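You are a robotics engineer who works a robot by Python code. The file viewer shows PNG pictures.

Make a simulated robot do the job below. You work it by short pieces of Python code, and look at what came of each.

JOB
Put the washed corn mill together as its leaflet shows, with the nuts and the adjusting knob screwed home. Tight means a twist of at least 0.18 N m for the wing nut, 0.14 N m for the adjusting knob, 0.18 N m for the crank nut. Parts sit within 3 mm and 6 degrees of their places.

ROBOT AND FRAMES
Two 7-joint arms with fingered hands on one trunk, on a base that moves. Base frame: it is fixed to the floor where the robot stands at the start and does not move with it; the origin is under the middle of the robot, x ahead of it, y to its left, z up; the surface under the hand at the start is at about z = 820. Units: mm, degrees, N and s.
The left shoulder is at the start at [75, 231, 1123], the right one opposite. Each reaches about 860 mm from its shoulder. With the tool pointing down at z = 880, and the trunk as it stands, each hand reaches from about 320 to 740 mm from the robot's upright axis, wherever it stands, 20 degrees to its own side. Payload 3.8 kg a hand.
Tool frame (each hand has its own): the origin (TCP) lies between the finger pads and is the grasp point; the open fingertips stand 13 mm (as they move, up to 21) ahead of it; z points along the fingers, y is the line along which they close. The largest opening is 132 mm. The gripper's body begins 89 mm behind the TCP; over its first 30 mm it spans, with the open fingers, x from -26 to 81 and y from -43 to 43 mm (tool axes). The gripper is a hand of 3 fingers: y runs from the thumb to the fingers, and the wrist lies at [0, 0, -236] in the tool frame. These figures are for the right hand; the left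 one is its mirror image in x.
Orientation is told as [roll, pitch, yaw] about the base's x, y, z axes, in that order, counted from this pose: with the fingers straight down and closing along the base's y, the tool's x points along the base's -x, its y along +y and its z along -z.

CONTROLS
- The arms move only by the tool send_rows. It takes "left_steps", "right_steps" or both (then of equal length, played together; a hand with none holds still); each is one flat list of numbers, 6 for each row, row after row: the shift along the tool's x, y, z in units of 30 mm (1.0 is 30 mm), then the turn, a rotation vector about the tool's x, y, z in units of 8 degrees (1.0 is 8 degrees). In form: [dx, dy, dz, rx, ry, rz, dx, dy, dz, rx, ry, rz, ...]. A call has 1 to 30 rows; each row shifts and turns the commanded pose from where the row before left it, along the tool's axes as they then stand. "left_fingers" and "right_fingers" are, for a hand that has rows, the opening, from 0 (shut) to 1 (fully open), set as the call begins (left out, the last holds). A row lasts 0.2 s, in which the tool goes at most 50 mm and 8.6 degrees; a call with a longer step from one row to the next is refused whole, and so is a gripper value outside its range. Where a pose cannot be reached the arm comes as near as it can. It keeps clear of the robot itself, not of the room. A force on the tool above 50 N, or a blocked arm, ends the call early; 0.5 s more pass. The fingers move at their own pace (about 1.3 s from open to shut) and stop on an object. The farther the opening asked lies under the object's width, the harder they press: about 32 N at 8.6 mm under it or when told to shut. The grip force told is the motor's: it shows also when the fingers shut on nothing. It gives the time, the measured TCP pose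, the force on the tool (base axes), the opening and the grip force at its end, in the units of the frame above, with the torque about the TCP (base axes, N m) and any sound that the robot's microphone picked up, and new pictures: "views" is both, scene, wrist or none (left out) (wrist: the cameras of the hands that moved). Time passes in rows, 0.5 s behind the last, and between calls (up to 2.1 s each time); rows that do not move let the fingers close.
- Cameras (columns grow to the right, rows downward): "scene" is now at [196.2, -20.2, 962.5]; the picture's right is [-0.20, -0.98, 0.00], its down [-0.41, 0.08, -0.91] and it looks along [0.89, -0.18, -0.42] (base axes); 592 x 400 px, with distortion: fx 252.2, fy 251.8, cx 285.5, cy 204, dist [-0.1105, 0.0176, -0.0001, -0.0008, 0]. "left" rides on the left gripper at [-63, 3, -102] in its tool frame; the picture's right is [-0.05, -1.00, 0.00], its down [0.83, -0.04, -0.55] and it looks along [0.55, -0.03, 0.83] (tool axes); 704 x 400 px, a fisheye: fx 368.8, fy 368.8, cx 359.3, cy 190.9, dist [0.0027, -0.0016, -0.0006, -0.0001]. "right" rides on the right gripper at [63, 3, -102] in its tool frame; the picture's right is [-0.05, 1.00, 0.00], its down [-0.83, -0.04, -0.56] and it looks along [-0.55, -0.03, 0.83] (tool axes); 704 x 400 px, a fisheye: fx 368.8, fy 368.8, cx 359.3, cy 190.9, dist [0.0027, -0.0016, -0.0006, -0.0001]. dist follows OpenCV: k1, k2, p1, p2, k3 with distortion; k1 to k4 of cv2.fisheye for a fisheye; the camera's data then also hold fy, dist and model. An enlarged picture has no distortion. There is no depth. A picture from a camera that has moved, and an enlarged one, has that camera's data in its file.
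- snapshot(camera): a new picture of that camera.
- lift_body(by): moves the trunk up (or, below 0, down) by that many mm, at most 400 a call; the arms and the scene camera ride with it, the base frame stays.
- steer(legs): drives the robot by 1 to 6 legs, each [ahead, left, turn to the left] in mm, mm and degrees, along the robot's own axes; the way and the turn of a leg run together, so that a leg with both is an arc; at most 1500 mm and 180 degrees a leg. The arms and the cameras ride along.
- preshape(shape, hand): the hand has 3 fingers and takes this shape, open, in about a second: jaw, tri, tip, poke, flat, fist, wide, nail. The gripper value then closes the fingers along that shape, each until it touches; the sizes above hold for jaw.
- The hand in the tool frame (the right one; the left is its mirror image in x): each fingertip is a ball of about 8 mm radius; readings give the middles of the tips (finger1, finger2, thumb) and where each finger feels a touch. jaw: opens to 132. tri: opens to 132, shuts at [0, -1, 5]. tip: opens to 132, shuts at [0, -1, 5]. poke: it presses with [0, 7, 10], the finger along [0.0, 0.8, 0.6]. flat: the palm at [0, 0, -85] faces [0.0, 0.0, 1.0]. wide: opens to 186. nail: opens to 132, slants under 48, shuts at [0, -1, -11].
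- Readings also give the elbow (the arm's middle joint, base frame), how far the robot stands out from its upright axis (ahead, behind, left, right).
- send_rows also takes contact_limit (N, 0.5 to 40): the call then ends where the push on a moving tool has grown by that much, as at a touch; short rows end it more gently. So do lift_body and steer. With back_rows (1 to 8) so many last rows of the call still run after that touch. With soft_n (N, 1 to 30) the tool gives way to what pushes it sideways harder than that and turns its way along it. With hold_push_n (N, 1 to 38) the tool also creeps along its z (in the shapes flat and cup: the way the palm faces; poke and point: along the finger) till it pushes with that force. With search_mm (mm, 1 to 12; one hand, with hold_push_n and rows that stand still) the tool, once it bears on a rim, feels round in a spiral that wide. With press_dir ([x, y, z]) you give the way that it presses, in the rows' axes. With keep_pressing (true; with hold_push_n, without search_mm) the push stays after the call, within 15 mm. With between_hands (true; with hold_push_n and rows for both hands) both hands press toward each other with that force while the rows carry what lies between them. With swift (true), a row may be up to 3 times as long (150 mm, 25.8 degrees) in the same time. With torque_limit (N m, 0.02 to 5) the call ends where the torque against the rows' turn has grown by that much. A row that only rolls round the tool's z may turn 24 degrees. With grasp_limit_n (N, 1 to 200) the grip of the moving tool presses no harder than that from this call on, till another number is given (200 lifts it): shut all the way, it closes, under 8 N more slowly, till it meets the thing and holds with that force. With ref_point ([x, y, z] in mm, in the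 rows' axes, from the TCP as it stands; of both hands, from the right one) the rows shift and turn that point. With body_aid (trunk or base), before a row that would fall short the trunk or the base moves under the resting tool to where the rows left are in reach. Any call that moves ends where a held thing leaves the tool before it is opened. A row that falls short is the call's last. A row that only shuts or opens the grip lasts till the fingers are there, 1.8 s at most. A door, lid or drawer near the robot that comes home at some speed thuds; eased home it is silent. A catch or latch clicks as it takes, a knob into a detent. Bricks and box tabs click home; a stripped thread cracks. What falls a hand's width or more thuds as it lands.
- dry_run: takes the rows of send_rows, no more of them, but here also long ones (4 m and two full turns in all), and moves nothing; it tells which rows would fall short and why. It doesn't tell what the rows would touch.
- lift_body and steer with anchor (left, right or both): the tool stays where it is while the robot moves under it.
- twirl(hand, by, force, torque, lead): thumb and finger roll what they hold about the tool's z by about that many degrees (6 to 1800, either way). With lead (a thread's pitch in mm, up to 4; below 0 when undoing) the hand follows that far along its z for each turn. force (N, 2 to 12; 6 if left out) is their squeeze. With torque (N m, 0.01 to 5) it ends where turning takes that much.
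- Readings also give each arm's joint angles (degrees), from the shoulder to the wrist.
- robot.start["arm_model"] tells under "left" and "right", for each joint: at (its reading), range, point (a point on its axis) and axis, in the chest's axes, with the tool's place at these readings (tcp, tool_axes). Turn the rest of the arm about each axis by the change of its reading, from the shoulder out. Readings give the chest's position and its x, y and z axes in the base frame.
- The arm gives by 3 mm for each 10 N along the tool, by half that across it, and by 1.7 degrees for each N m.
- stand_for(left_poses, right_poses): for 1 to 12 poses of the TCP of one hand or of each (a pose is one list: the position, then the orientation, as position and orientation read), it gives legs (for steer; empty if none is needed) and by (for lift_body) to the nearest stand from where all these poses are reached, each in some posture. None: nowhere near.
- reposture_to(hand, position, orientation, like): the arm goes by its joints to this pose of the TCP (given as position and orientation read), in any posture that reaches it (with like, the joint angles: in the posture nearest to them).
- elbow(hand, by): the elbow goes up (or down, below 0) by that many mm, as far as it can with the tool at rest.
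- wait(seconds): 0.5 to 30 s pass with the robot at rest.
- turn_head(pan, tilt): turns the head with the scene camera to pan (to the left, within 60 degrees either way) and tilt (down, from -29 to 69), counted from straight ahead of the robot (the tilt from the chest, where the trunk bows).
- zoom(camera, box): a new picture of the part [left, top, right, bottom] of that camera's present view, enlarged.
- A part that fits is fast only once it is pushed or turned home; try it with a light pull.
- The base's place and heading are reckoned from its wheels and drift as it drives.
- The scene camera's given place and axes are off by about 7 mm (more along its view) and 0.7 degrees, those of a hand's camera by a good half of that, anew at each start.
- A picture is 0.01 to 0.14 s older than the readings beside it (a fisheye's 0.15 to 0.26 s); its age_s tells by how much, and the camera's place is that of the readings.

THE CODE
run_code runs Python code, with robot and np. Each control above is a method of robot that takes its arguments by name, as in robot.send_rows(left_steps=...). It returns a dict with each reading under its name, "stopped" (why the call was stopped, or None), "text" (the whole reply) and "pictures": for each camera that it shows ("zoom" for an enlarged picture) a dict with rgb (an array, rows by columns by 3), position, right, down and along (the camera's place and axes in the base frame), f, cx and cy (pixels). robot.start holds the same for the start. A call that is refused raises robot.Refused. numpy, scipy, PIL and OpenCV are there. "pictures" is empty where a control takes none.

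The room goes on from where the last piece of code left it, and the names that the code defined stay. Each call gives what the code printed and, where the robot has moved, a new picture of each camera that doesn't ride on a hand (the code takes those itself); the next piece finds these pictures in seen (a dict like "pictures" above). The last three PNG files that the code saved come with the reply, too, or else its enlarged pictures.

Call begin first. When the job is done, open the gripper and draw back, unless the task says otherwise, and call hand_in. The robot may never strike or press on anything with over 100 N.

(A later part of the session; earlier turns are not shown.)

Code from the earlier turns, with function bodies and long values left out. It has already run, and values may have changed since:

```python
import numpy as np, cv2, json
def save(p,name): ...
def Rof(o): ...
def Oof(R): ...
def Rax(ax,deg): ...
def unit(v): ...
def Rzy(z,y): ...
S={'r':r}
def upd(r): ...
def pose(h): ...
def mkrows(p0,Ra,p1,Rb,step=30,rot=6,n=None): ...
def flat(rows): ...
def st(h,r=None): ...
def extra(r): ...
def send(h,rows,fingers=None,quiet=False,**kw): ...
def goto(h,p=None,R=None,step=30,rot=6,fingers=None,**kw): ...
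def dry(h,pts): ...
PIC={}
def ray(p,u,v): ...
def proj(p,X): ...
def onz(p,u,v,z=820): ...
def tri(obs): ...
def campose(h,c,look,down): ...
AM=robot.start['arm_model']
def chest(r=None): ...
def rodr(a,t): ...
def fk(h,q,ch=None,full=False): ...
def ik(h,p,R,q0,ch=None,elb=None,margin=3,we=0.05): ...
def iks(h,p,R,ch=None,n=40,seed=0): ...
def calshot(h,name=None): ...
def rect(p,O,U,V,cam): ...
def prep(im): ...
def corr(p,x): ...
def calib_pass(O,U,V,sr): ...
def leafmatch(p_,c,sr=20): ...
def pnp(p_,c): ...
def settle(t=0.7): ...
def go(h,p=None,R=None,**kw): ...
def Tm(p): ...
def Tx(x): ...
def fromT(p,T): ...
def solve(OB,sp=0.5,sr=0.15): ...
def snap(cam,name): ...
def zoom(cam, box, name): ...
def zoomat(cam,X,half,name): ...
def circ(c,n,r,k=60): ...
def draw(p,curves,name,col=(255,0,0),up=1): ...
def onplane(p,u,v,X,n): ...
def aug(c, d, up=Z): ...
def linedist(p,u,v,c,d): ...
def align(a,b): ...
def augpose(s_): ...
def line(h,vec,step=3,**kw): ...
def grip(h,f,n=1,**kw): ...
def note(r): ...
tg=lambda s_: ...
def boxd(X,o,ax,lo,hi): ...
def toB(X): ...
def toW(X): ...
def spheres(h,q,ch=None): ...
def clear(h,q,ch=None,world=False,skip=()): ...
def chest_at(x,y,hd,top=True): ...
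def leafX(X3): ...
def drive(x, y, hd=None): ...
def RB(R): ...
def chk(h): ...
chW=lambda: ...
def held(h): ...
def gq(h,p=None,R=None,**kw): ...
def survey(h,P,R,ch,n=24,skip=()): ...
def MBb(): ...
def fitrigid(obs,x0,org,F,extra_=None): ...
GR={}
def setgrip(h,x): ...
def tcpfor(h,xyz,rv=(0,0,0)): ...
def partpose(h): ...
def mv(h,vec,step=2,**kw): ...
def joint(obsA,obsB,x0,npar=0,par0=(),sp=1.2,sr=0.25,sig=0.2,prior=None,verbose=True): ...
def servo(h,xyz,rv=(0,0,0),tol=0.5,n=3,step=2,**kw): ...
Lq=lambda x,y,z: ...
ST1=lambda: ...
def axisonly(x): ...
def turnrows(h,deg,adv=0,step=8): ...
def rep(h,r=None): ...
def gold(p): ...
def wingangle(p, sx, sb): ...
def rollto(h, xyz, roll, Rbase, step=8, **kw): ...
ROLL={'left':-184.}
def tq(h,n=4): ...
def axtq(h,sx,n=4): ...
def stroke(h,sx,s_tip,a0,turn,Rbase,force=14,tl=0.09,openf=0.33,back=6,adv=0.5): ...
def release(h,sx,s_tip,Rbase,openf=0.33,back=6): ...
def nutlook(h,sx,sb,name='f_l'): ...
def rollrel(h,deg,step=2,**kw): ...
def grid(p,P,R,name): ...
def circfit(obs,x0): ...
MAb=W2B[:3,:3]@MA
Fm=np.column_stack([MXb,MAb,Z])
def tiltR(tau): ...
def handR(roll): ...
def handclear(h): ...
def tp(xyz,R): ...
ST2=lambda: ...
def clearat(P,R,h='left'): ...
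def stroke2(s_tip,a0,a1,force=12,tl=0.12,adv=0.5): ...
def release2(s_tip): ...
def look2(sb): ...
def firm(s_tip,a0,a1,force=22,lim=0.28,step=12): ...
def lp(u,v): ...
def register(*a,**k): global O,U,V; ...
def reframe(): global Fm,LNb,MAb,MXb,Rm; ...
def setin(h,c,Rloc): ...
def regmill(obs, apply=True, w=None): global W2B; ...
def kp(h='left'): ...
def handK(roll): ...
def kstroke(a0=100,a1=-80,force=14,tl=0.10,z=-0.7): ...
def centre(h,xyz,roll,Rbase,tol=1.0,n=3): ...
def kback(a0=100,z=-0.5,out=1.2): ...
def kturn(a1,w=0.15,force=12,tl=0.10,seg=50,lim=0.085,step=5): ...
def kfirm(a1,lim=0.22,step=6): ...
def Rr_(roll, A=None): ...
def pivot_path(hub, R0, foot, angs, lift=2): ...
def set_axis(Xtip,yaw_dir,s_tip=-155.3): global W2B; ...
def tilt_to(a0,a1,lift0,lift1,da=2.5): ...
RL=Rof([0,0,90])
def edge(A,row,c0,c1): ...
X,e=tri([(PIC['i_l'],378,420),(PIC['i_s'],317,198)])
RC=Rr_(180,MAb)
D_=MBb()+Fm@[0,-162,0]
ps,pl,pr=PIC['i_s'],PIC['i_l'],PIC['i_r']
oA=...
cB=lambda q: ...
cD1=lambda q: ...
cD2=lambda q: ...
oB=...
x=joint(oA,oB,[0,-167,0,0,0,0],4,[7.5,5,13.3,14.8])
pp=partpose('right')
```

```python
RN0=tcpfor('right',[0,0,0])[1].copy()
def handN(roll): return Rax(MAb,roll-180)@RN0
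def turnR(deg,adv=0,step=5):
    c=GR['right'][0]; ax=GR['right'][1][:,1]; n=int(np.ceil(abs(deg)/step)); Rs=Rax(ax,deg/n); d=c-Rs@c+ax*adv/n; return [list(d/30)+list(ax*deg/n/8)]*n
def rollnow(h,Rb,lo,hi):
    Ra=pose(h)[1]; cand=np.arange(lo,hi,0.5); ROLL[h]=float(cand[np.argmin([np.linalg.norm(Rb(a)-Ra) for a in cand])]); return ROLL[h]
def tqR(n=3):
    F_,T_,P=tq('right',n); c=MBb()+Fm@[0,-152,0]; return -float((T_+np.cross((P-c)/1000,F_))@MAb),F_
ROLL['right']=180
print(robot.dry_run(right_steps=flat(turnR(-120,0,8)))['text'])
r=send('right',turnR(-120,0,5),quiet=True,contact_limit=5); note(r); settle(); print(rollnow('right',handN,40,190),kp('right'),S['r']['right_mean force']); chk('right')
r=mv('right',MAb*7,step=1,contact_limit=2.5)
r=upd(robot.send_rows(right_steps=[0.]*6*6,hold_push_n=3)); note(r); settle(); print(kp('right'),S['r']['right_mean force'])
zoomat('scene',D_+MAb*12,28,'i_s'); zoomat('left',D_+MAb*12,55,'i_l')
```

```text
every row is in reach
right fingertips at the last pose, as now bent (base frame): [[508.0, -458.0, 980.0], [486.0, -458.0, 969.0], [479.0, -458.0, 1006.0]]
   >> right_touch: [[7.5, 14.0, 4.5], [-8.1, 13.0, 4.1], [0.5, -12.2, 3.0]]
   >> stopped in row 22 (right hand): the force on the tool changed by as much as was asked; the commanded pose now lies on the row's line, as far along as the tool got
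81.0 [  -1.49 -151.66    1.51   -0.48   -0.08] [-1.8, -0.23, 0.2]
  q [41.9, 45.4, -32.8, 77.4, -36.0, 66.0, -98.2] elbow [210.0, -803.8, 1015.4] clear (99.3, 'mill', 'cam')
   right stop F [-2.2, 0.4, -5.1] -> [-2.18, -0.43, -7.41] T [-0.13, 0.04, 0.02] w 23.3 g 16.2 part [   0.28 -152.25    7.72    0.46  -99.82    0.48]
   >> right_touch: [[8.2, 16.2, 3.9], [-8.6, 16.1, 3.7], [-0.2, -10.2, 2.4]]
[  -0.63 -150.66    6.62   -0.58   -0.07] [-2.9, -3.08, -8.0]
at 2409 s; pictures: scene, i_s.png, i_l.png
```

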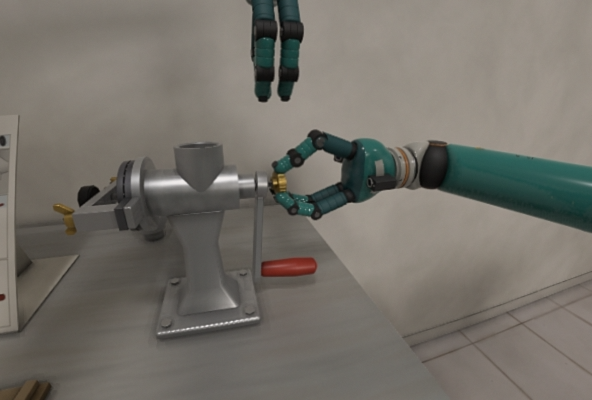

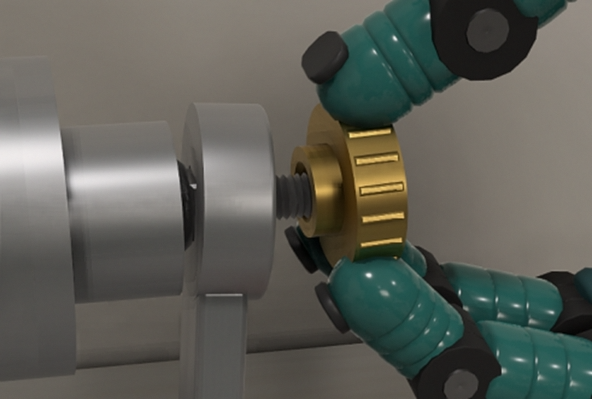

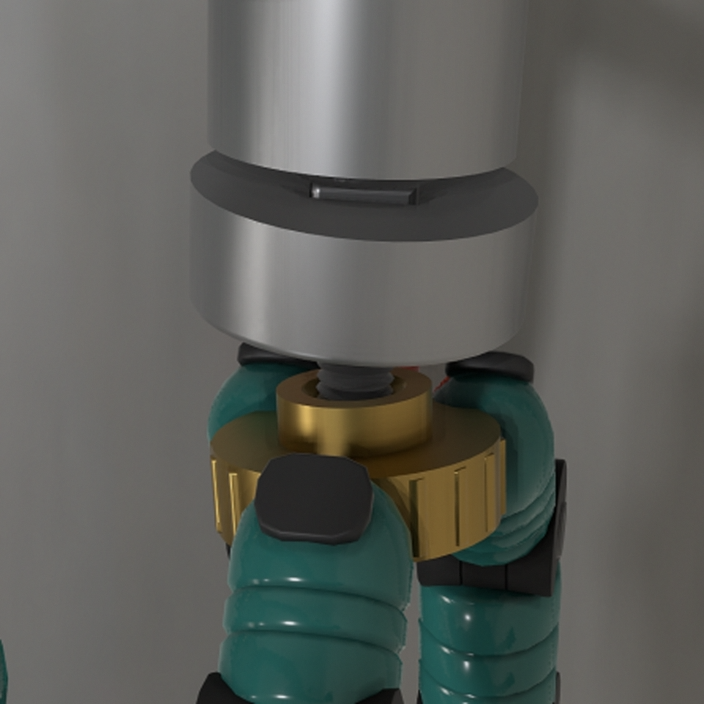

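```python
for i in range(8):
    F_=np.array(S['r']['right_mean force'])+[0,0,0.5]; pp=partpose('right')
    if abs(F_[2])<1.5 and abs(F_[0])<1.8: break
    d=np.array([np.clip(F_[0]*0.25,-1,1),0,np.clip(F_[2]*0.25,-2,2)])
    mv('right',d,step=1)
print(S['r']['right_fingertips'],S['r']['chest position'],S['r']['left_position'])
zoomat('scene',D_+MAb*12,28,'i_s'); zoomat('left',D_+MAb*12,55,'i_l'); zoomat('right',D_,100,'i_r')
```

```text
right done F [-2.2, -0.9, -7.2] -> [-1.76, -1.24, -6.81] T [-0.03, 0.0, -0.02] w 24.0 g 16.2 part [  -2.12 -148.77    5.46    0.55  -99.91    0.26]
   right done F [-0.7, -0.6, -4.2] -> [-0.74, -0.26, -4.54] T [0.01, 0.0, -0.03] w 23.9 g 15.9 part [  -1.13 -148.56    5.19    0.63  -99.91    0.19]
   right done F [0.1, 0.4, -3.6] -> [0.08, 0.15, -2.79] T [0.02, 0.01, -0.02] w 24.5 g 15.9 part [  -1.53 -148.67    4.29    0.63  -99.91    0.19]
   right done F [0.0, 0.2, 0.2] -> [-0.22, -0.08, 0.85] T [0.05, -0.03, 0.03] w 24.5 g 16.2 part [  -0.74 -147.06    2.59    0.63  -99.91    0.19]
[[11.2, 18.0, 4.1], [-12.4, 17.9, 4.0], [0.4, -17.3, 3.0]] [-25.0, -372.5, 1185.4] [484.6, -445.3, 1099.7]
at 2415 s; pictures: scene, i_s.png, i_l.png, i_r.png
```

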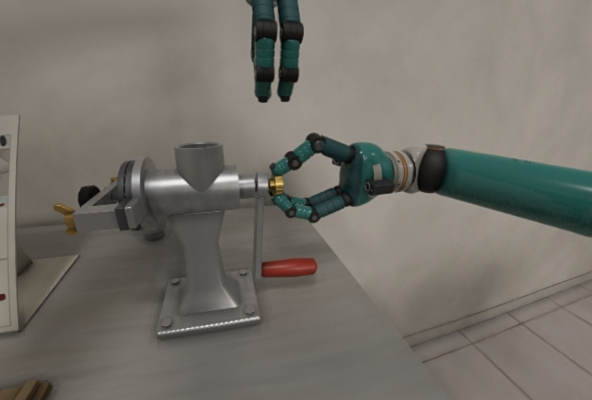

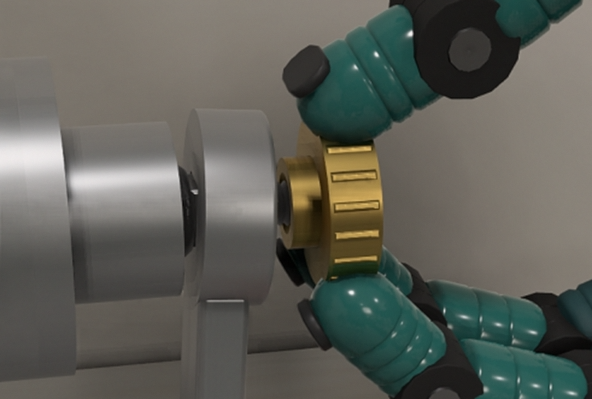

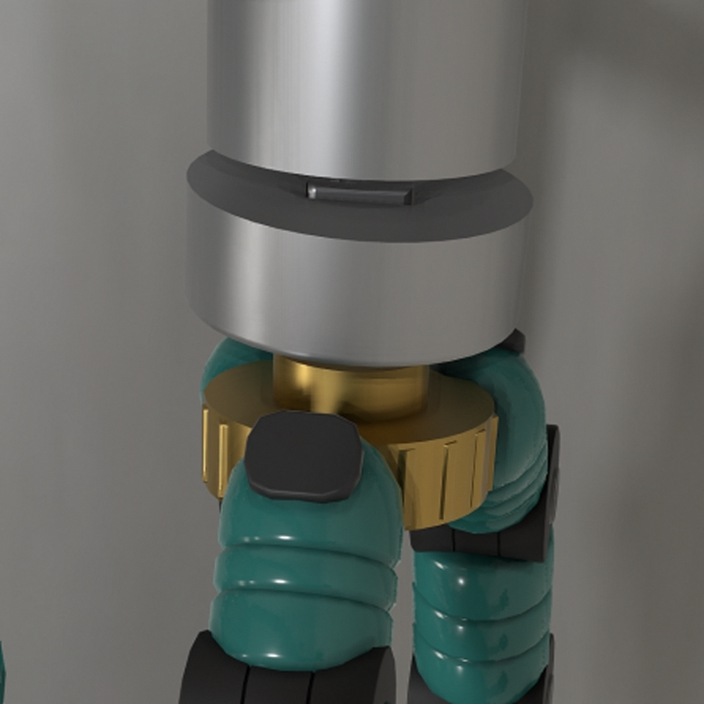

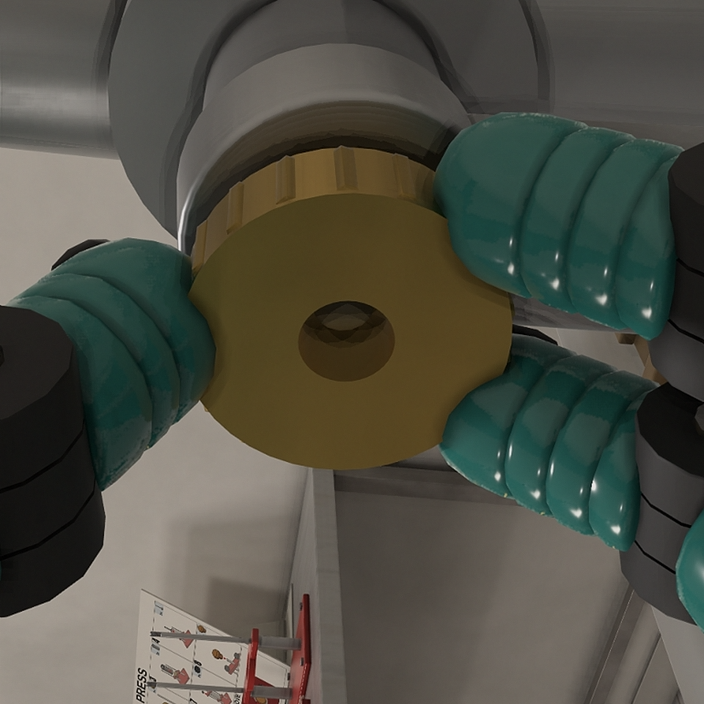

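```python
r=upd(robot.send_rows(right_steps=[0.]*6*8,hold_push_n=3)); note(r); settle(); print(kp('right'),S['r']['right_mean force'])
NS={'turn':0}
for k in range(5):
    b0=ROLL['right']; r=send('right',turnR(50,0,4),quiet=True,hold_push_n=3); rollnow('right',handN,b0-10,b0+60); t,F_=tqR(2); NS['turn']+=ROLL['right']-b0
    print(ROLL['right'],kp('right'),'tq',round(t,3),F_,S['r']['right_gripper_width'],S['r']['right_joint angles'][6],r['stopped'])
    if r['stopped'] or t>0.1 or np.abs(F_[[0,2]]).max()>6.5: break
zoomat('scene',D_+MAb*12,28,'i_s'); zoomat('left',D_+MAb*12,55,'i_l'); zoomat('right',D_,100,'i_r')
```

```text
>> right_touch: [[8.3, 14.6, 4.5], [-8.1, 13.1, 4.2], [-0.3, -12.2, 3.1]]
[  -0.85 -146.76    2.71   -0.55    0.33] [-0.61, -2.6, 0.52]
130.0 [   0.71 -147.15    2.28   -0.18    0.21] tq 0.033 [ 3.17 -2.47  0.82] 24.6 -55.6 None
180.0 [   1.66 -147.25   -0.04    0.09    0.22] tq 0.006 [ 3.51 -2.18 -2.26] 24.7 -13.3 None
230.5 [  -1.46 -146.06   -0.8    -0.23    0.01] tq 0.021 [ 1.02 -3.37 -3.82] 25.1 28.9 None
280.0 [  -1.86 -145.66   -0.47   -0.25    0.26] tq 0.018 [ 0.45 -3.18 -5.41] 25.1 71.2 None
330.0 [  -3.19 -147.07    0.2    -0.18   -0.03] tq 0.027 [-1.24 -2.66 -6.19] 25.1 115.2 None
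at 2438 s; pictures: scene, i_s.png, i_l.png, i_r.png
```

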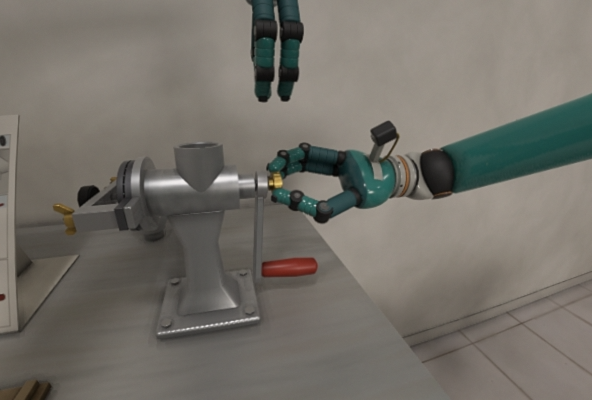

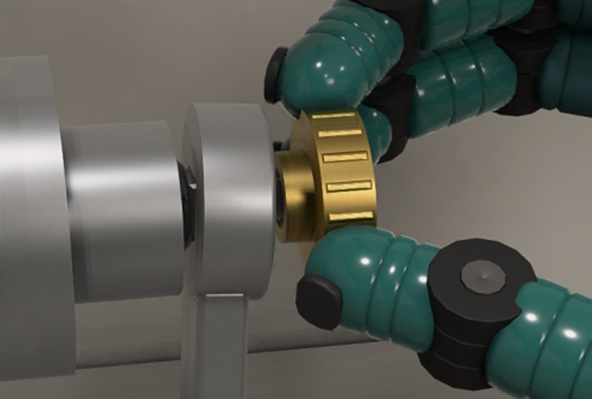

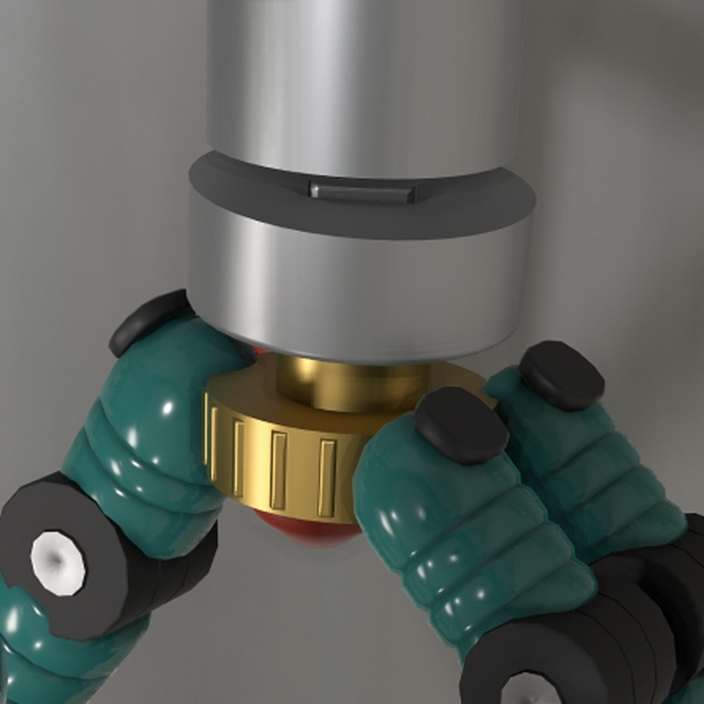

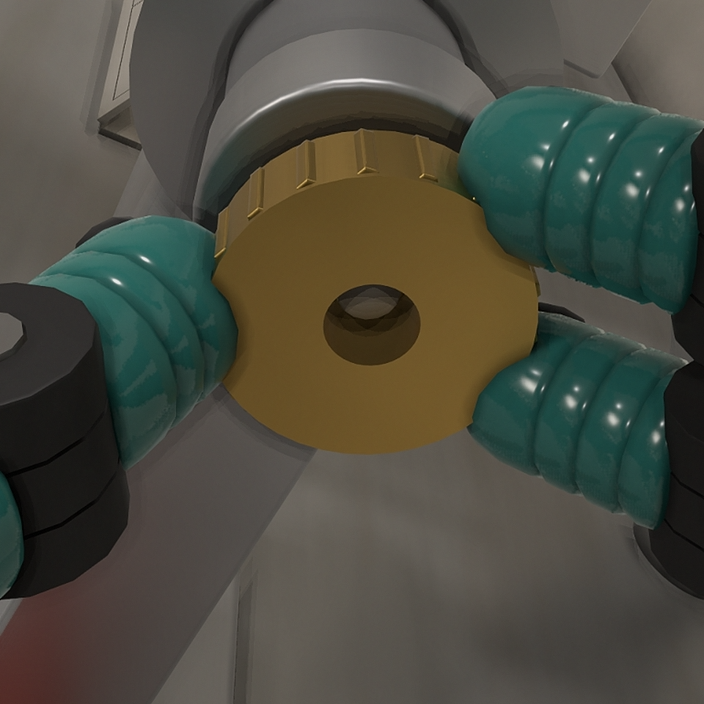

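```python
grip('right',0.29); settle(1); print(kp('right'),S['r']['right_mean force'])
GR['right']=(np.array([0.3,1.3,13.7]),Rr_(180,MAb).T@Fm); RN0=Rr_(180,MAb)
OFF=np.array([-1.6,0,0.2]); NS['s']=-146.0
r=rollto('right',OFF+[0,NS['s']-8,0],330,handN); settle(0.5); print(kp('right'))
zoomat('right',D_,100,'n1'); P1=pose('right')
r=rollto('right',OFF+[0,NS['s']-8,0],70,handN,step=8); settle(0.7); print(kp('right'),r['stopped']); chk('right')
zoomat('right',D_,100,'n2'); zoomat('scene',D_+MAb*12,28,'i_s')
```

```text
[  -3.33 -147.88   14.6    -0.38   -0.03] [-0.03, -0.05, 0.21]
[  -0.73 -150.77  -13.03    0.09    0.25]
[  -1.88 -153.07    0.34    0.02   -0.19] None
  q [38.5, 42.2, -26.3, 78.3, -41.0, 67.3, -106.6] elbow [198.8, -794.2, 992.8] clear (102.2, 'mill', 'cam')
at 2453 s; pictures: scene, n1.png, n2.png, i_s.png
```

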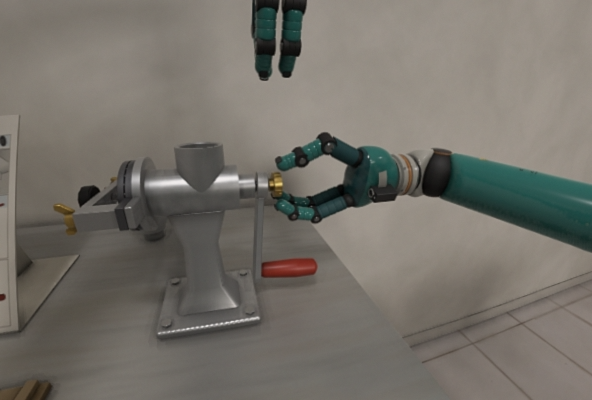

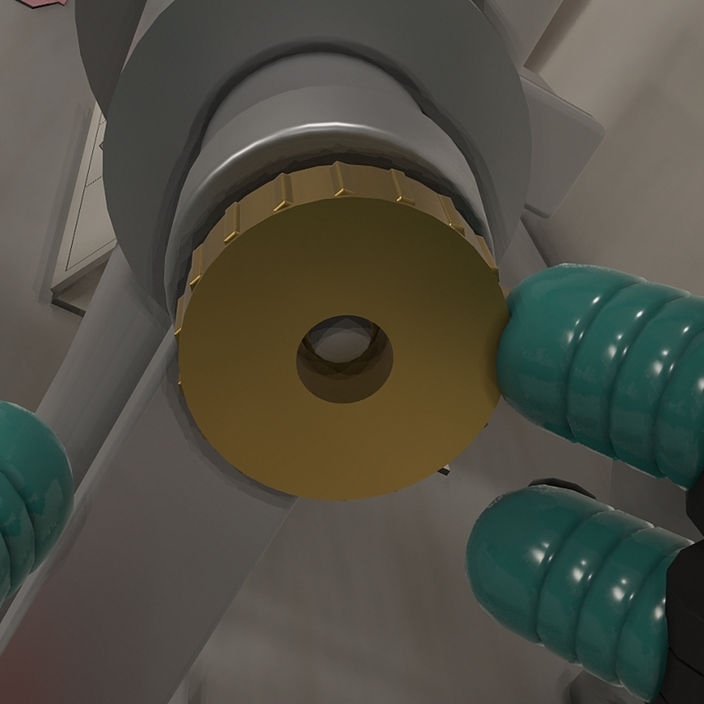

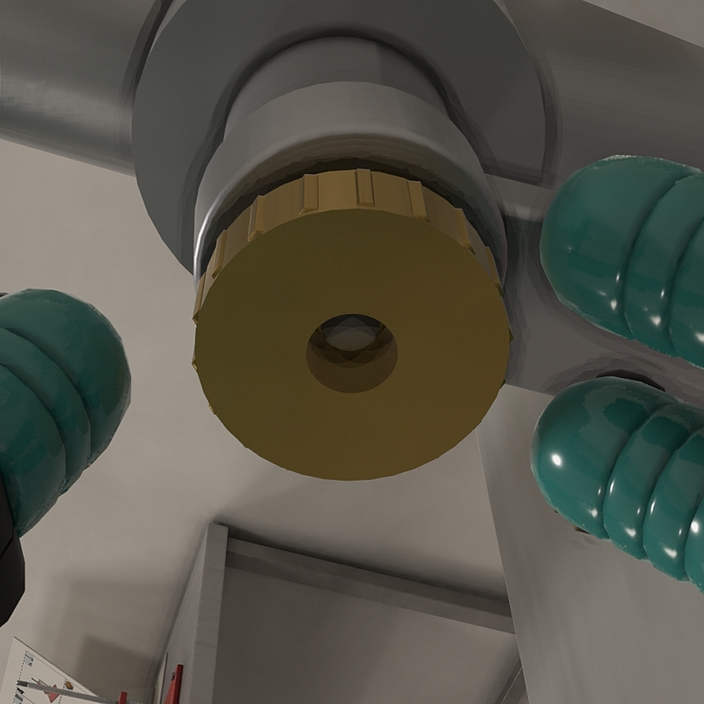

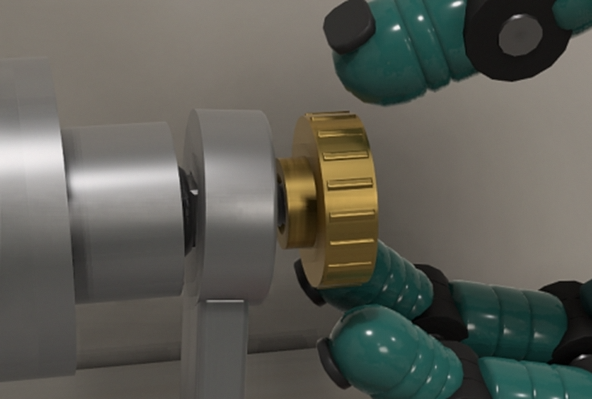

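```python
X,e=tri([(PIC['n1'],345,359),(PIC['n2'],352,353)]); Xm=Fm.T@(X-MBb()); print(Xm,e)
st('left'); print(S['r']['chest position'],S['r']['chest axes'],S['r']['trunk travel left (down, up)'])
print(robot.start['text'][:0] if 'text' in robot.start else '')
for nm,uv in(('n1',(345,359)),('n2',(352,353))):
    o,d=ray(PIC[nm],*uv); o=Fm.T@(o-MBb()); d=Fm.T@d; print(nm,o+d*(-160-o[1])/d[1])
gq('left',[470,-400,1170],RL,step=12); chk('left'); print(kp('right'))
```

```text
[   0.15 -160.79    0.11] [0.56, 0.56]
left p [481.6, -444.8, 1125.2] o [-2.0, 0.1, 90.0] F [0.3, 0.1, -0.3] T [0.01, -0.02, -0.03] w 38.8 g 0.0 | stop: None
[-24.7, -372.2, 1185.1] [[0.994, 0.0132, -0.1087], [-0.0132, 0.9999, 0.0], [0.1087, 0.0014, 0.9941]] [-484.0, -2.0]

n1 [   0.44 -160.      0.39]
n2 [  -0.5  -160.     -0.62]
  q [125.1, 27.0, -92.0, 61.5, -55.5, 92.3, 57.2] elbow [292.9, -163.6, 1367.7] clear (196.4, 'mill', 'cam')
[  -1.78 -153.07    0.44    0.02   -0.19]
at 2456 s; pictures: scene
```

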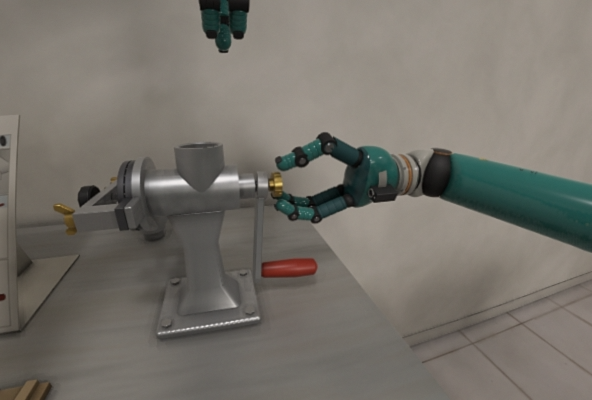

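```python
OFF=np.array([-0.5,0,0.1]); NS['s']=-146.3
def nudge(h='right'):
    r=send(h,[[0,0,-0.01,0,0,0],[0,0,0.01,0,0,0]],quiet=True); settle(0.5)
def nback(a0=70):
    h='right'; grip(h,0.30); settle(0.5); k0=kp(h); nudge(); k1=kp(h); print(' open',k0[:3],'->',k1[:3])
    r=send(h,[[0,0,-0.1,0,0,0]]*2,quiet=True); settle(0.5)
    r=rollto(h,OFF+[0,NS['s']-7,0],a0,handN,step=8); settle(0.5)
    if r['stopped']: print(r['stopped']); return False
    return ncentre(a0)
def ncentre(a0):
    h='right'
    for i in range(4):
        tgt=OFF+[0,NS['s']-0.8,0]; pp=partpose(h)[:3]
        if i and np.abs(pp-tgt).max()<1.1: break
        r=rollto(h,pp+(tgt-pp)*(1 if i==0 else 0.7),a0,handN); settle(0.5)
    print(' centred',kp(h)); return np.abs(partpose(h)[:3]-tgt).max()<2.5
def nturn(a1=310,w=0.15,force=12,seg=40,lim=0.085):
    h='right'
    if w is not None: grip(h,w,grasp_limit_n=force); settle(0.5)
    F_=np.array(S['r']['right_mean force'])
    while ROLL[h]<a1-3:
        d=min(seg,a1-ROLL[h]); b0=ROLL[h]; rows=turnR(d,1.25*d/360,5); R=pose(h)[1]
        sh=np.clip((F_-np.clip(F_,-1.5,1.5))*0.25,-1.2,1.2); rows=[list(r_) for r_ in rows]; rows[0][:3]=list(np.array(rows[0][:3])+R.T@sh/30)
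        r=send(h,rows,quiet=True); t,F_=tqR(2); rollnow(h,handN,b0-10,b0+d+10)
        NS['turn']+=ROLL[h]-b0; NS['s']+=1.25*(ROLL[h]-b0)/360
        print('  ',round(NS['turn']),'roll',ROLL[h],kp(h)[:3],'tq',round(t,3),'F',F_,'w',S['r']['right_gripper_width'],[q[1] for q in S['r']['right_fingertips']],r['stopped'] or '')
        if r['stopped'] or t>lim or np.abs(F_).max()>9: return False
    return True
ok=ncentre(70) and nturn()
if ok: ok=nback() and nturn()
zoomat('scene',D_+MAb*12,28,'i_s'); zoomat('right',D_,100,'i_r')
```

```text
centred [  -1.06 -146.87    0.34   -0.17   -0.19]
   >> right_touch: [[7.1, 14.2, 4.4], [-7.5, 14.2, 3.8], [-0.6, -13.5, 3.7]]
   289 roll 110.0 [  -1.23 -146.96    0.38] tq 0.037 F [0.8  0.58 1.58] w 22.5 [17.7, 17.8, -19.4] 
   329 roll 150.0 [  -1.76 -146.76    0.17] tq 0.009 F [ 1.31  2.18 -0.09] w 22.5 [17.7, 17.8, -19.4] 
   369 roll 190.0 [  -1.32 -147.26   -0.16] tq 0.02 F [ 0.21 -0.07 -0.06] w 22.2 [18.3, 17.8, -19.4] 
   409 roll 230.0 [  -2.47 -147.06    0.22] tq 0.065 F [-0.24  1.92 -0.1 ] w 22.1 [18.3, 17.8, -19.4] 
   449 roll 270.0 [  -2.06 -146.06    0.13] tq -0.01 F [-0.03  1.58  0.01] w 21.9 [18.3, 18.7, -19.4] 
   489 roll 310.0 [  -1.17 -146.37   -0.49] tq 0.011 F [-2.24  0.46  0.03] w 22.2 [18.3, 18.7, -19.4] 
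 open [  -0.27 -146.26   -0.29] -> [  -0.27 -146.16   -0.29]
 centred [  -0.15 -146.66   -0.67   -0.11    0.19]
   >> right_touch: [[7.6, 12.2, 4.1], [-7.8, 13.2, 5.6], [-0.5, -13.7, 3.1]]
   528 roll 109.5 [  -1.45 -144.95   -0.53] tq 0.017 F [ 0.   -0.2   2.58] w 23.3 [15.8, 18.2, -20.3] 
   568 roll 149.5 [  -1.12 -144.45    0.27] tq 0.055 F [-0.47  0.34  0.66] w 23.2 [17.6, 18.4, -20.3] 
   609 roll 190.0 [  -1.25 -144.26    0.48] tq 0.03 F [-0.49 -0.04 -0.21] w 23.6 [17.6, 18.4, -19.8] 
   648 roll 229.5 [  -2.6  -144.77   -0.22] tq 0.017 F [-1.82  2.21  1.01] w 23.6 [17.6, 17.5, -18.8] 
   689 roll 270.0 [  -2.63 -144.58    0.59] tq 0.024 F [-0.35  0.52  0.51] w 23.6 [17.6, 17.5, -18.8] 
   729 roll 310.0 [  -1.64 -143.57    0.41] tq 0.043 F [-1.18  0.1   2.79] w 23.6 [17.6, 17.5, -18.8]
at 2510 s; pictures: scene, i_s.png, i_r.png
```

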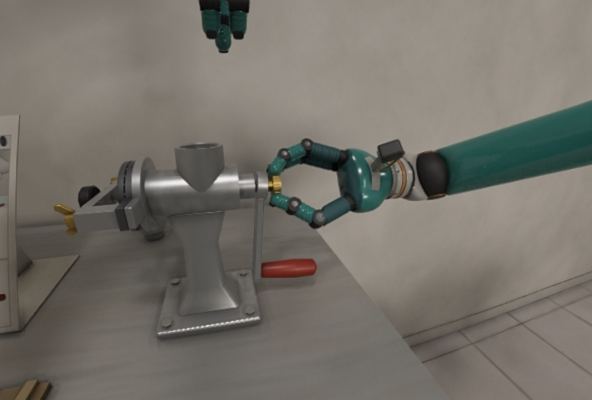

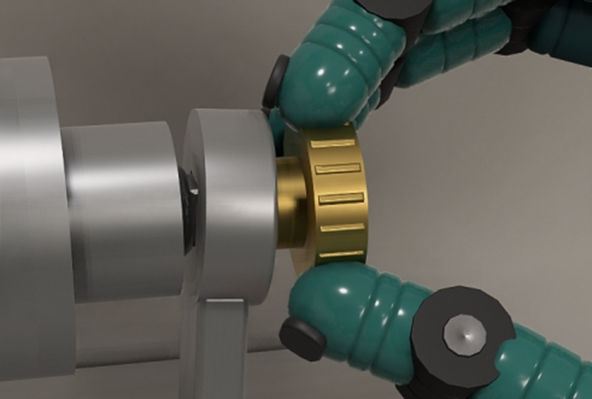

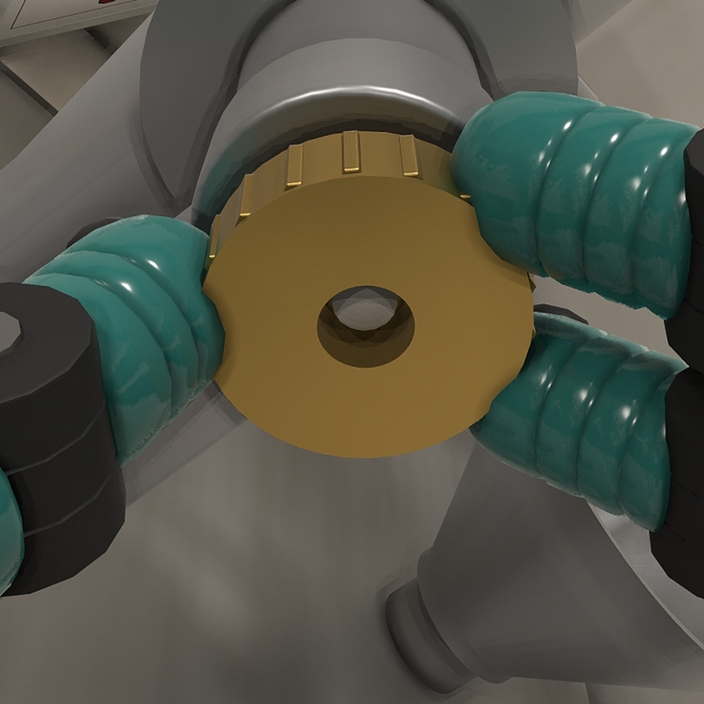

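```python
ok=nback() and nturn()
zoomat('scene',D_+MAb*12,28,'i_s0')
if ok: ok=nback() and nturn()
zoomat('scene',D_+MAb*12,28,'i_s'); zoomat('right',D_,100,'i_r')
```

```text
open [  -1.71 -145.17   -0.99] -> [  -1.71 -145.17   -1.09]
 centred [   0.57 -145.56    0.66   -0.01   -0.09]
   >> right_touch: [[9.0, 12.0, 4.3], [-9.4, 13.1, 5.2], [-2.0, -13.0, 4.0]]
   769 roll 110.0 [   0.8  -145.85    0.65] tq 0.028 F [3.54 1.66 0.  ] w 22.5 [16.8, 20.4, -19.2] 
   809 roll 150.0 [   0.84 -145.64   -0.37] tq 0.031 F [-0.17  0.    0.19] w 21.7 [18.4, 21.4, -17.7] 
   849 roll 190.0 [   0.05 -145.24   -0.5 ] tq 0.014 F [-1.11  0.07  0.  ] w 22.3 [18.4, 19.9, -18.9] 
   889 roll 230.0 [  -0.14 -145.14    0.16] tq 0.024 F [-1.94  0.21 -0.15] w 22.2 [18.4, 19.2, -18.9] 
   929 roll 270.0 [  -0.15 -145.65    1.78] tq 0.021 F [-1.65  0.2   0.21] w 22.3 [17.1, 19.2, -20.4] 
   969 roll 310.0 [  -1.35 -145.36    0.45] tq 0.019 F [-2.27  0.39 -0.03] w 22.0 [17.1, 19.2, -19.8] 
 open [  -0.61 -144.66    2.27] -> [  -0.61 -144.76    2.37]
 centred [   0.23 -143.85    0.8    -0.08    0.09]
   >> right_touch: [[9.0, 11.0, 5.1], [-9.8, 12.8, 4.3], [-1.6, -14.2, 3.7]]
   1008 roll 109.5 [  -0.12 -143.65    0.42] tq 0.015 F [ 0.12 -0.12  0.11] w 22.2 [16.6, 19.3, -20.3] 
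   1048 roll 149.5 [   0.32 -145.05    0.32] tq 0.011 F [-0.34  0.1   0.01] w 22.6 [18.2, 19.3, -19.2] 
   1089 roll 190.0 [  -0.38 -144.46   -1.46] tq 0.046 F [-3.26  0.42  0.18] w 22.7 [17.1, 19.3, -20.4] 
   1128 roll 229.5 [  -1.46 -144.76   -0.59] tq 0.028 F [-1.79 -0.12  0.02] w 22.7 [17.1, 18.3, -20.4] 
   1168 roll 269.5 [  -0.86 -144.06   -0.68] tq 0.03 F [-2.61  0.43 -0.22] w 23.2 [17.1, 18.3, -20.4] 
   1209 roll 310.0 [  -1.58 -144.27    1.89] tq 0.051 F [-0.56  0.4  -0.29] w 23.1 [17.1, 18.3, -20.4]
at 2574 s; pictures: scene, i_s0.png, i_s.png, i_r.png
```

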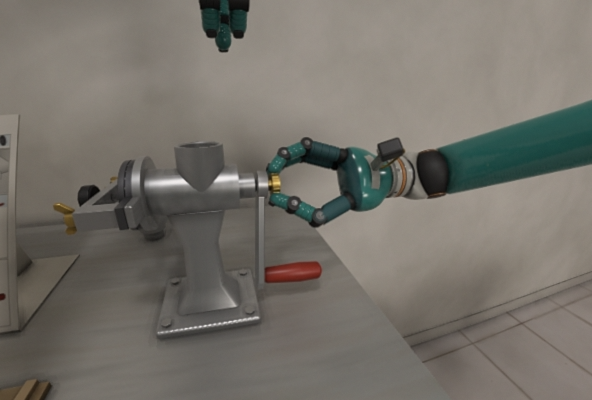

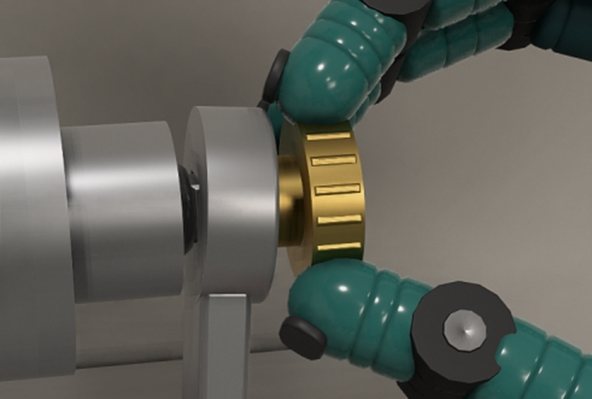

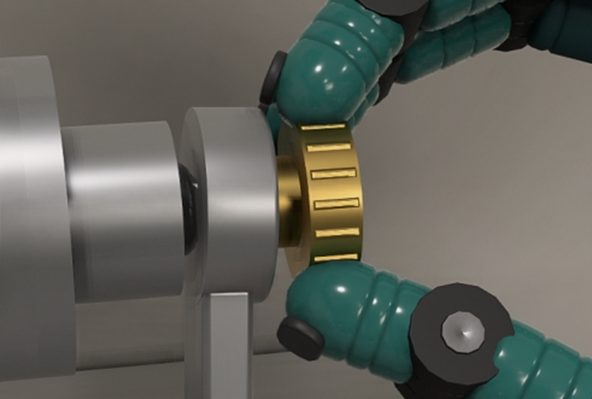

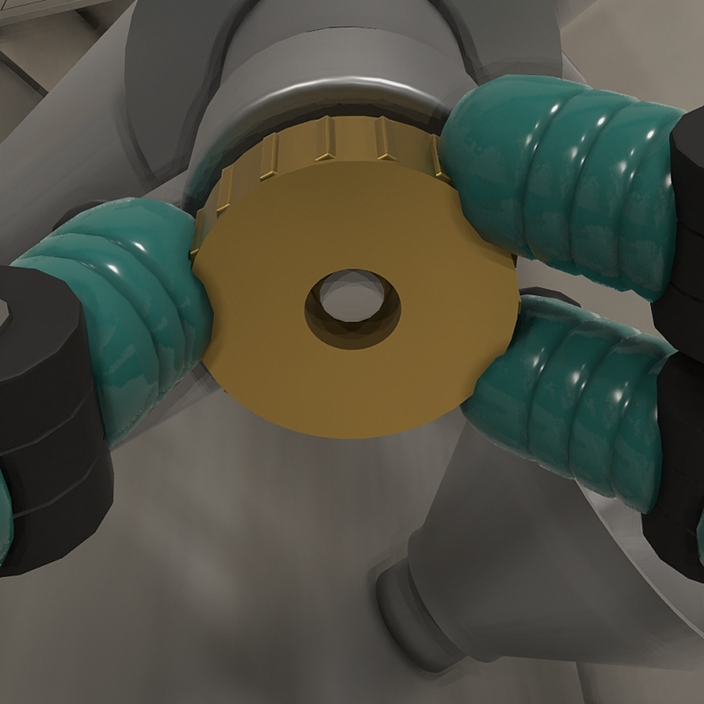

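```python
ok=nback() and nturn(seg=30)
zoomat('scene',D_+MAb*12,28,'i_s0')
if ok: ok=nback() and nturn(seg=30)
zoomat('scene',D_+MAb*12,28,'i_s'); zoomat('right',D_,100,'i_r')
```

```text
open [  -1.57 -144.37    1.79] -> [  -1.57 -144.37    1.79]
 centred [   0.35 -143.35    0.32   -0.01    0.19]
   >> right_touch: [[8.4, 12.5, 5.0], [-8.8, 13.6, 5.8], [-0.5, -13.9, 2.7]]
   1239 roll 100.0 [  -0.01 -142.76    1.32] tq 0.023 F [ 2.83  0.34 -0.1 ] w 22.8 [17.0, 18.9, -18.5] 
   1269 roll 130.0 [  -0.03 -142.25    1.43] tq 0.05 F [0.2  0.35 0.17] w 22.5 [16.8, 19.6, -19.1] 
   1298 roll 159.5 [   0.96 -143.34   -0.49] tq 0.032 F [-0.51 -0.21 -1.96] w 21.9 [18.5, 19.8, -19.1] 
   1329 roll 190.0 [  -1.64 -143.46    2.01] tq 0.066 F [-2.71 -0.12 -0.07] w 23.5 [16.8, 17.7, -19.4] 
   1358 roll 219.5 [  -1.17 -143.06    1.21] tq 0.061 F [-1.08 -0.13  0.13] w 23.5 [16.8, 17.7, -20.0] 
   1388 roll 249.5 [  -0.89 -143.25    1.59] tq 0.015 F [-0.3   0.02  0.34] w 23.0 [16.8, 15.4, -21.1] 
   1419 roll 280.0 [  -0.36 -143.26    1.68] tq 0.02 F [-0.08  0.18  0.01] w 22.3 [17.3, 16.0, -21.1] 
   1449 roll 310.0 [   0.3  -143.06    1.65] tq 0.045 F [-0.22  0.39 -0.08] w 22.5 [17.3, 16.1, -21.1] 
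 open [   0.1  -142.96    2.15] -> [   0.1  -142.96    2.05]
 centred [  -1.39 -143.67   -0.26   -0.18   -0.19]
   >> right_touch: [[9.1, 12.3, 4.6], [-9.5, 13.5, 3.8], [-2.1, -14.7, 3.2]]
   1479 roll 100.0 [  -0.68 -142.27    0.17] tq 0.039 F [0.43 0.38 0.02] w 24.3 [17.4, 19.1, -19.0] 
   1509 roll 130.0 [  -0.37 -143.27   -1.58] tq 0.04 F [0.24 0.03 0.27] w 24.1 [17.6, 19.1, -19.0] 
   1539 roll 160.0 [  -1.   -142.26   -0.63] tq 0.04 F [-0.14  0.21  0.04] w 23.2 [17.6, 19.1, -19.0] 
   1569 roll 190.0 [  -0.6  -142.66   -0.22] tq 0.07 F [-0.8   0.29 -0.01] w 23.0 [17.6, 19.1, -19.0] 
   1599 roll 220.0 [  -1.19 -142.17    0.33] tq 0.124 F [-2.43  0.67 -0.23] w 22.9 [17.6, 19.1, -19.0]
at 2640 s; pictures: scene, i_s0.png, i_s.png, i_r.png
```

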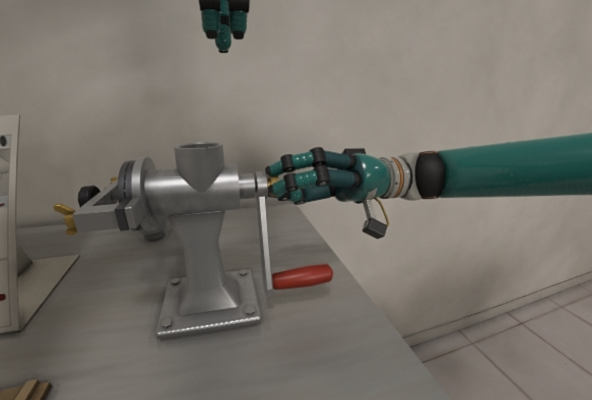

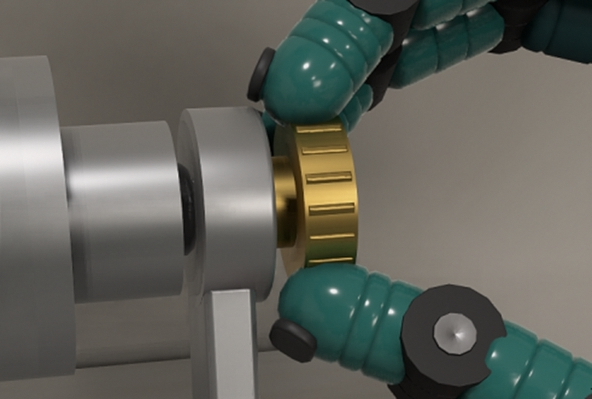

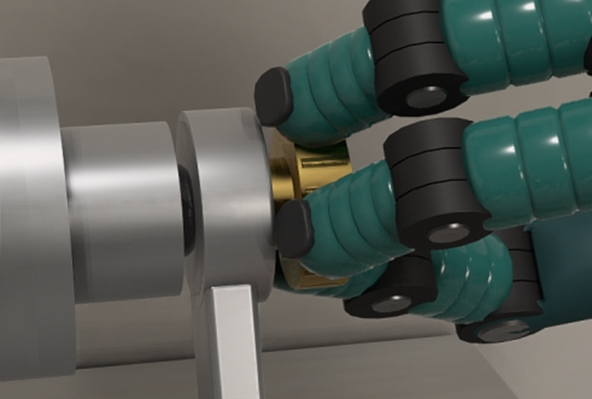

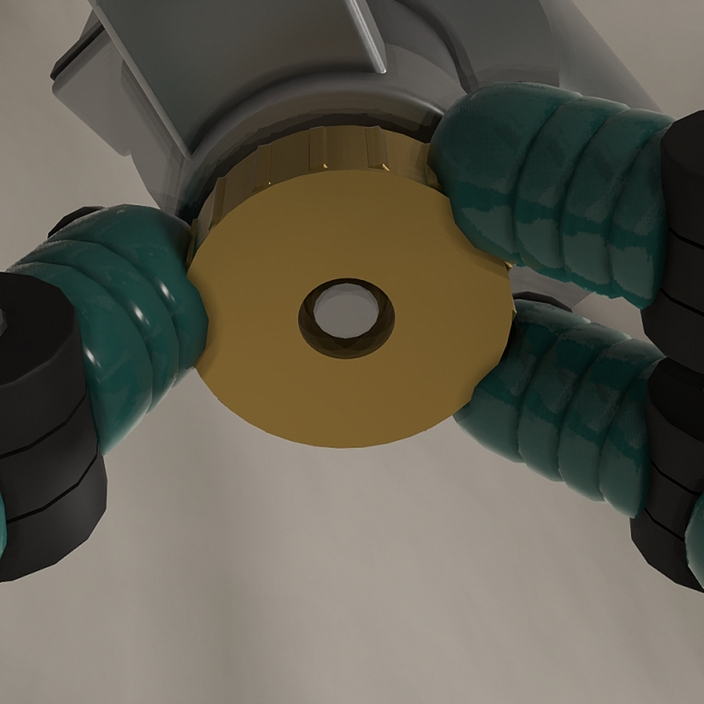

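```python
grip('right',0.30); settle(0.7); nudge(); print(kp('right'))
r=send('right',[[0,0,-0.1,0,0,0]]*4,quiet=True); settle(0.5)
r=rollto('right',OFF+[0,NS['s']-20,0],300,handN,step=8); settle(1); print(kp('right'))
ps=zoomat('scene',MBb()+Fm@[0,-170,-70],70,'c_s'); pr=snap('right','r1')
def crankcurves(ang):
    Q=Rax([0,1,0],ang); f=lambda L: MBb()+(np.array(L,float)@Q.T)@Fm.T
    return [f([[-11,-137,-13],[-11,-137,-132]]),f([[11,-137,-13],[11,-137,-132]]),f([[0,-137,-125],[0,-223,-125]]),circ(f([[0,-216,-125]])[0],MAb,12.3)]
draw(ps,crankcurves(0)+crankcurves(15),'c_s')
ch=chW()
for zt in([0.77,0,-0.64],[0.72,-0.3,-0.62]):
  for sg in(1,-1):
    zt_=unit(zt); xt=unit(np.array([0,sg,0.])-zt_*zt_[1]*sg); Rt=np.column_stack([xt,np.cross(zt_,xt),zt_])
    L=survey('left',toW([470,-485,878]),Rt,ch,n=14); print(zt,sg,[(l[0],l[2],l[3],l[4]) for l in L[:3]])
chk('left')
```

```text
[  -0.96 -142.36    0.94   -0.4     0.13]
[  -0.45 -162.56    1.66    0.11   -0.09]
[0.77, 0, -0.64] 1 [((48.6, 'mill', 'wrist'), 4, [79, 7, -85, 91, -159, 92, -76], [308.0, -192.0, 1086.0]), ((48.6, 'mill', 'wrist'), 4, [31, -19, -41, 89, -36, -84, 46], [119.0, -260.0, 918.0]), ((48.6, 'mill', 'wrist'), 3, [78, 7, -84, 91, -160, 93, -78], [307.0, -190.0, 1080.0])]
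[0.77, 0, -0.64] -1 [((37.6, 'mill', 'cam'), 13, [41, -9, -50, 90, -23, -92, -121], [175.0, -223.0, 932.0]), ((37.6, 'mill', 'cam'), 11, [38, -11, -48, 90, -26, -90, -124], [161.0, -231.0, 926.0]), ((37.6, 'mill', 'cam'), 4, [31, -19, -41, 89, -35, -85, -133], [121.0, -259.0, 918.0])]
[0.72, -0.3, -0.62] 1 [((34.2, 'mill', 'wrist'), 6, [22, -16, -34, 100, -19, -72, 30], [89.0, -237.0, 896.0]), ((34.1, 'mill', 'wrist'), 5, [21, -17, -33, 100, -20, -71, 29], [85.0, -242.0, 897.0]), ((34.1, 'mill', 'wrist'), 4, [20, -19, -32, 100, -21, -71, 27], [77.0, -250.0, 898.0])]
[0.72, -0.3, -0.62] -1 [((17.1, 'mill', 'cam'), 32, [49, 10, -59, 102, 0, -79, -109], [229.0, -130.0, 956.0]), ((17.1, 'mill', 'cam'), 36, [55, 13, -65, 102, 4, -78, -101], [254.0, -120.0, 982.0]), ((17.1, 'mill', 'cam'), 19, [32, -4, -43, 101, -12, -76, -133], [146.0, -183.0, 903.0])]
  q [125.0, 26.9, -92.0, 61.4, -55.5, 92.3, 57.2] elbow [296.7, -163.8, 1366.5] clear (196.9, 'mill', 'cam')
at 2648 s; pictures: scene, r1.png, c_s.png
```

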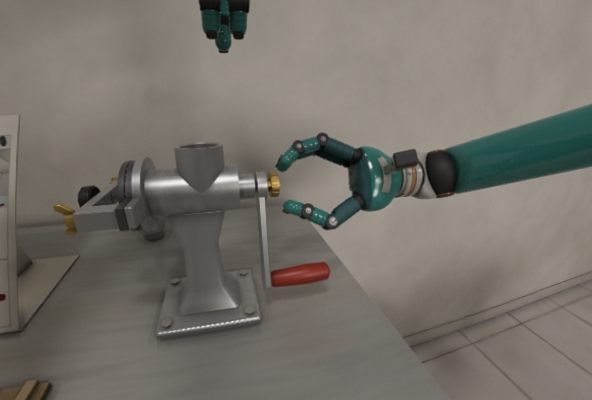

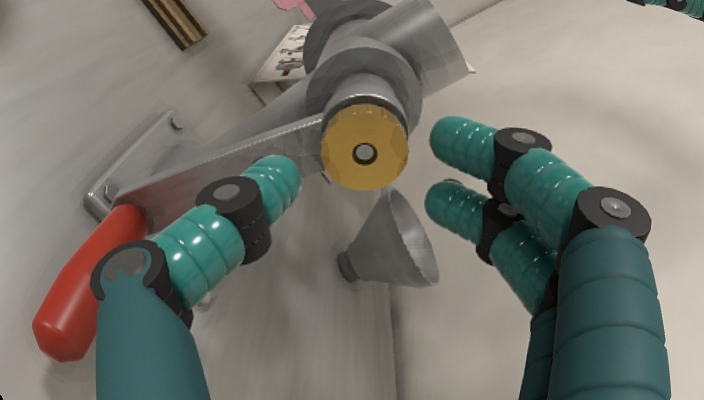

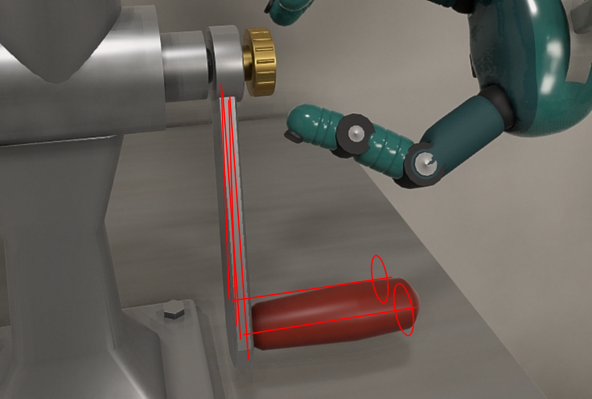

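```python
def Rblock(zt,sg):
    zt_=unit(zt); xt=unit(np.array([0,sg,0.])-zt_*zt_[1]*sg); return np.column_stack([xt,np.cross(zt_,xt),zt_])
q0=np.array(S['r']['left_joint angles']); rgl=np.array(AM['left']['range'])
for zt in([0.72,-0.3,-0.62],[0.6,-0.3,-0.74],[0.6,-0.45,-0.66],[0.7,-0.5,-0.5]):
    Rt=Rblock(zt,-1); Pt=np.array([470,-485,880.])
    L=[l for l in survey('left',toW(Pt),Rt,ch,n=24) if l[3][5]>0]
    r=robot.dry_run(left_steps=flat(mkrows(*pose('left'),[400,-430,1120],RL,60,15)+mkrows([400,-430,1120],RL,Pt-Rt[:,2]*70,Rt,60,15)+mkrows(Pt-Rt[:,2]*70,Rt,Pt,Rt,60,15)))
    print(zt,[(l[0],l[2],l[3],l[4]) for l in L[:2]],'\n   ',r['text'][:300])
```

```text
[0.72, -0.3, -0.62] [((17.1, 'mill', 'cam'), 3, [23, -16, -34, 101, 161, 72, 31], [92.0, -235.0, 896.0])] 
    every row is in reach
left fingertips at the last pose, as now bent (base frame): [[454.0, -476.0, 852.0], [448.0, -498.0, 857.0], [487.0, -487.0, 896.0]]
[0.6, -0.3, -0.74] [] 
    every row is in reach
left fingertips at the last pose, as now bent (base frame): [[449.0, -476.0, 855.0], [445.0, -498.0, 860.0], [490.0, -487.0, 892.0]]
[0.6, -0.45, -0.66] [((-1.0, 'mill', 'cam'), 3, [60, 21, -66, 104, -161, 66, 81], [276.0, -83.0, 1015.0])] 
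    every row is in reach
left fingertips at the last pose, as now bent (base frame): [[451.0, -477.0, 853.0], [444.0, -498.0, 861.0], [489.0, -487.0, 894.0]]
[0.7, -0.5, -0.5] [] 
    every row is in reach
left fingertips at the last pose, as now bent (base frame): [[458.0, -478.0, 850.0], [448.0, -498.0, 857.0], [485.0, -487.0, 898.0]]
at 2648 s; pictures: scene
```

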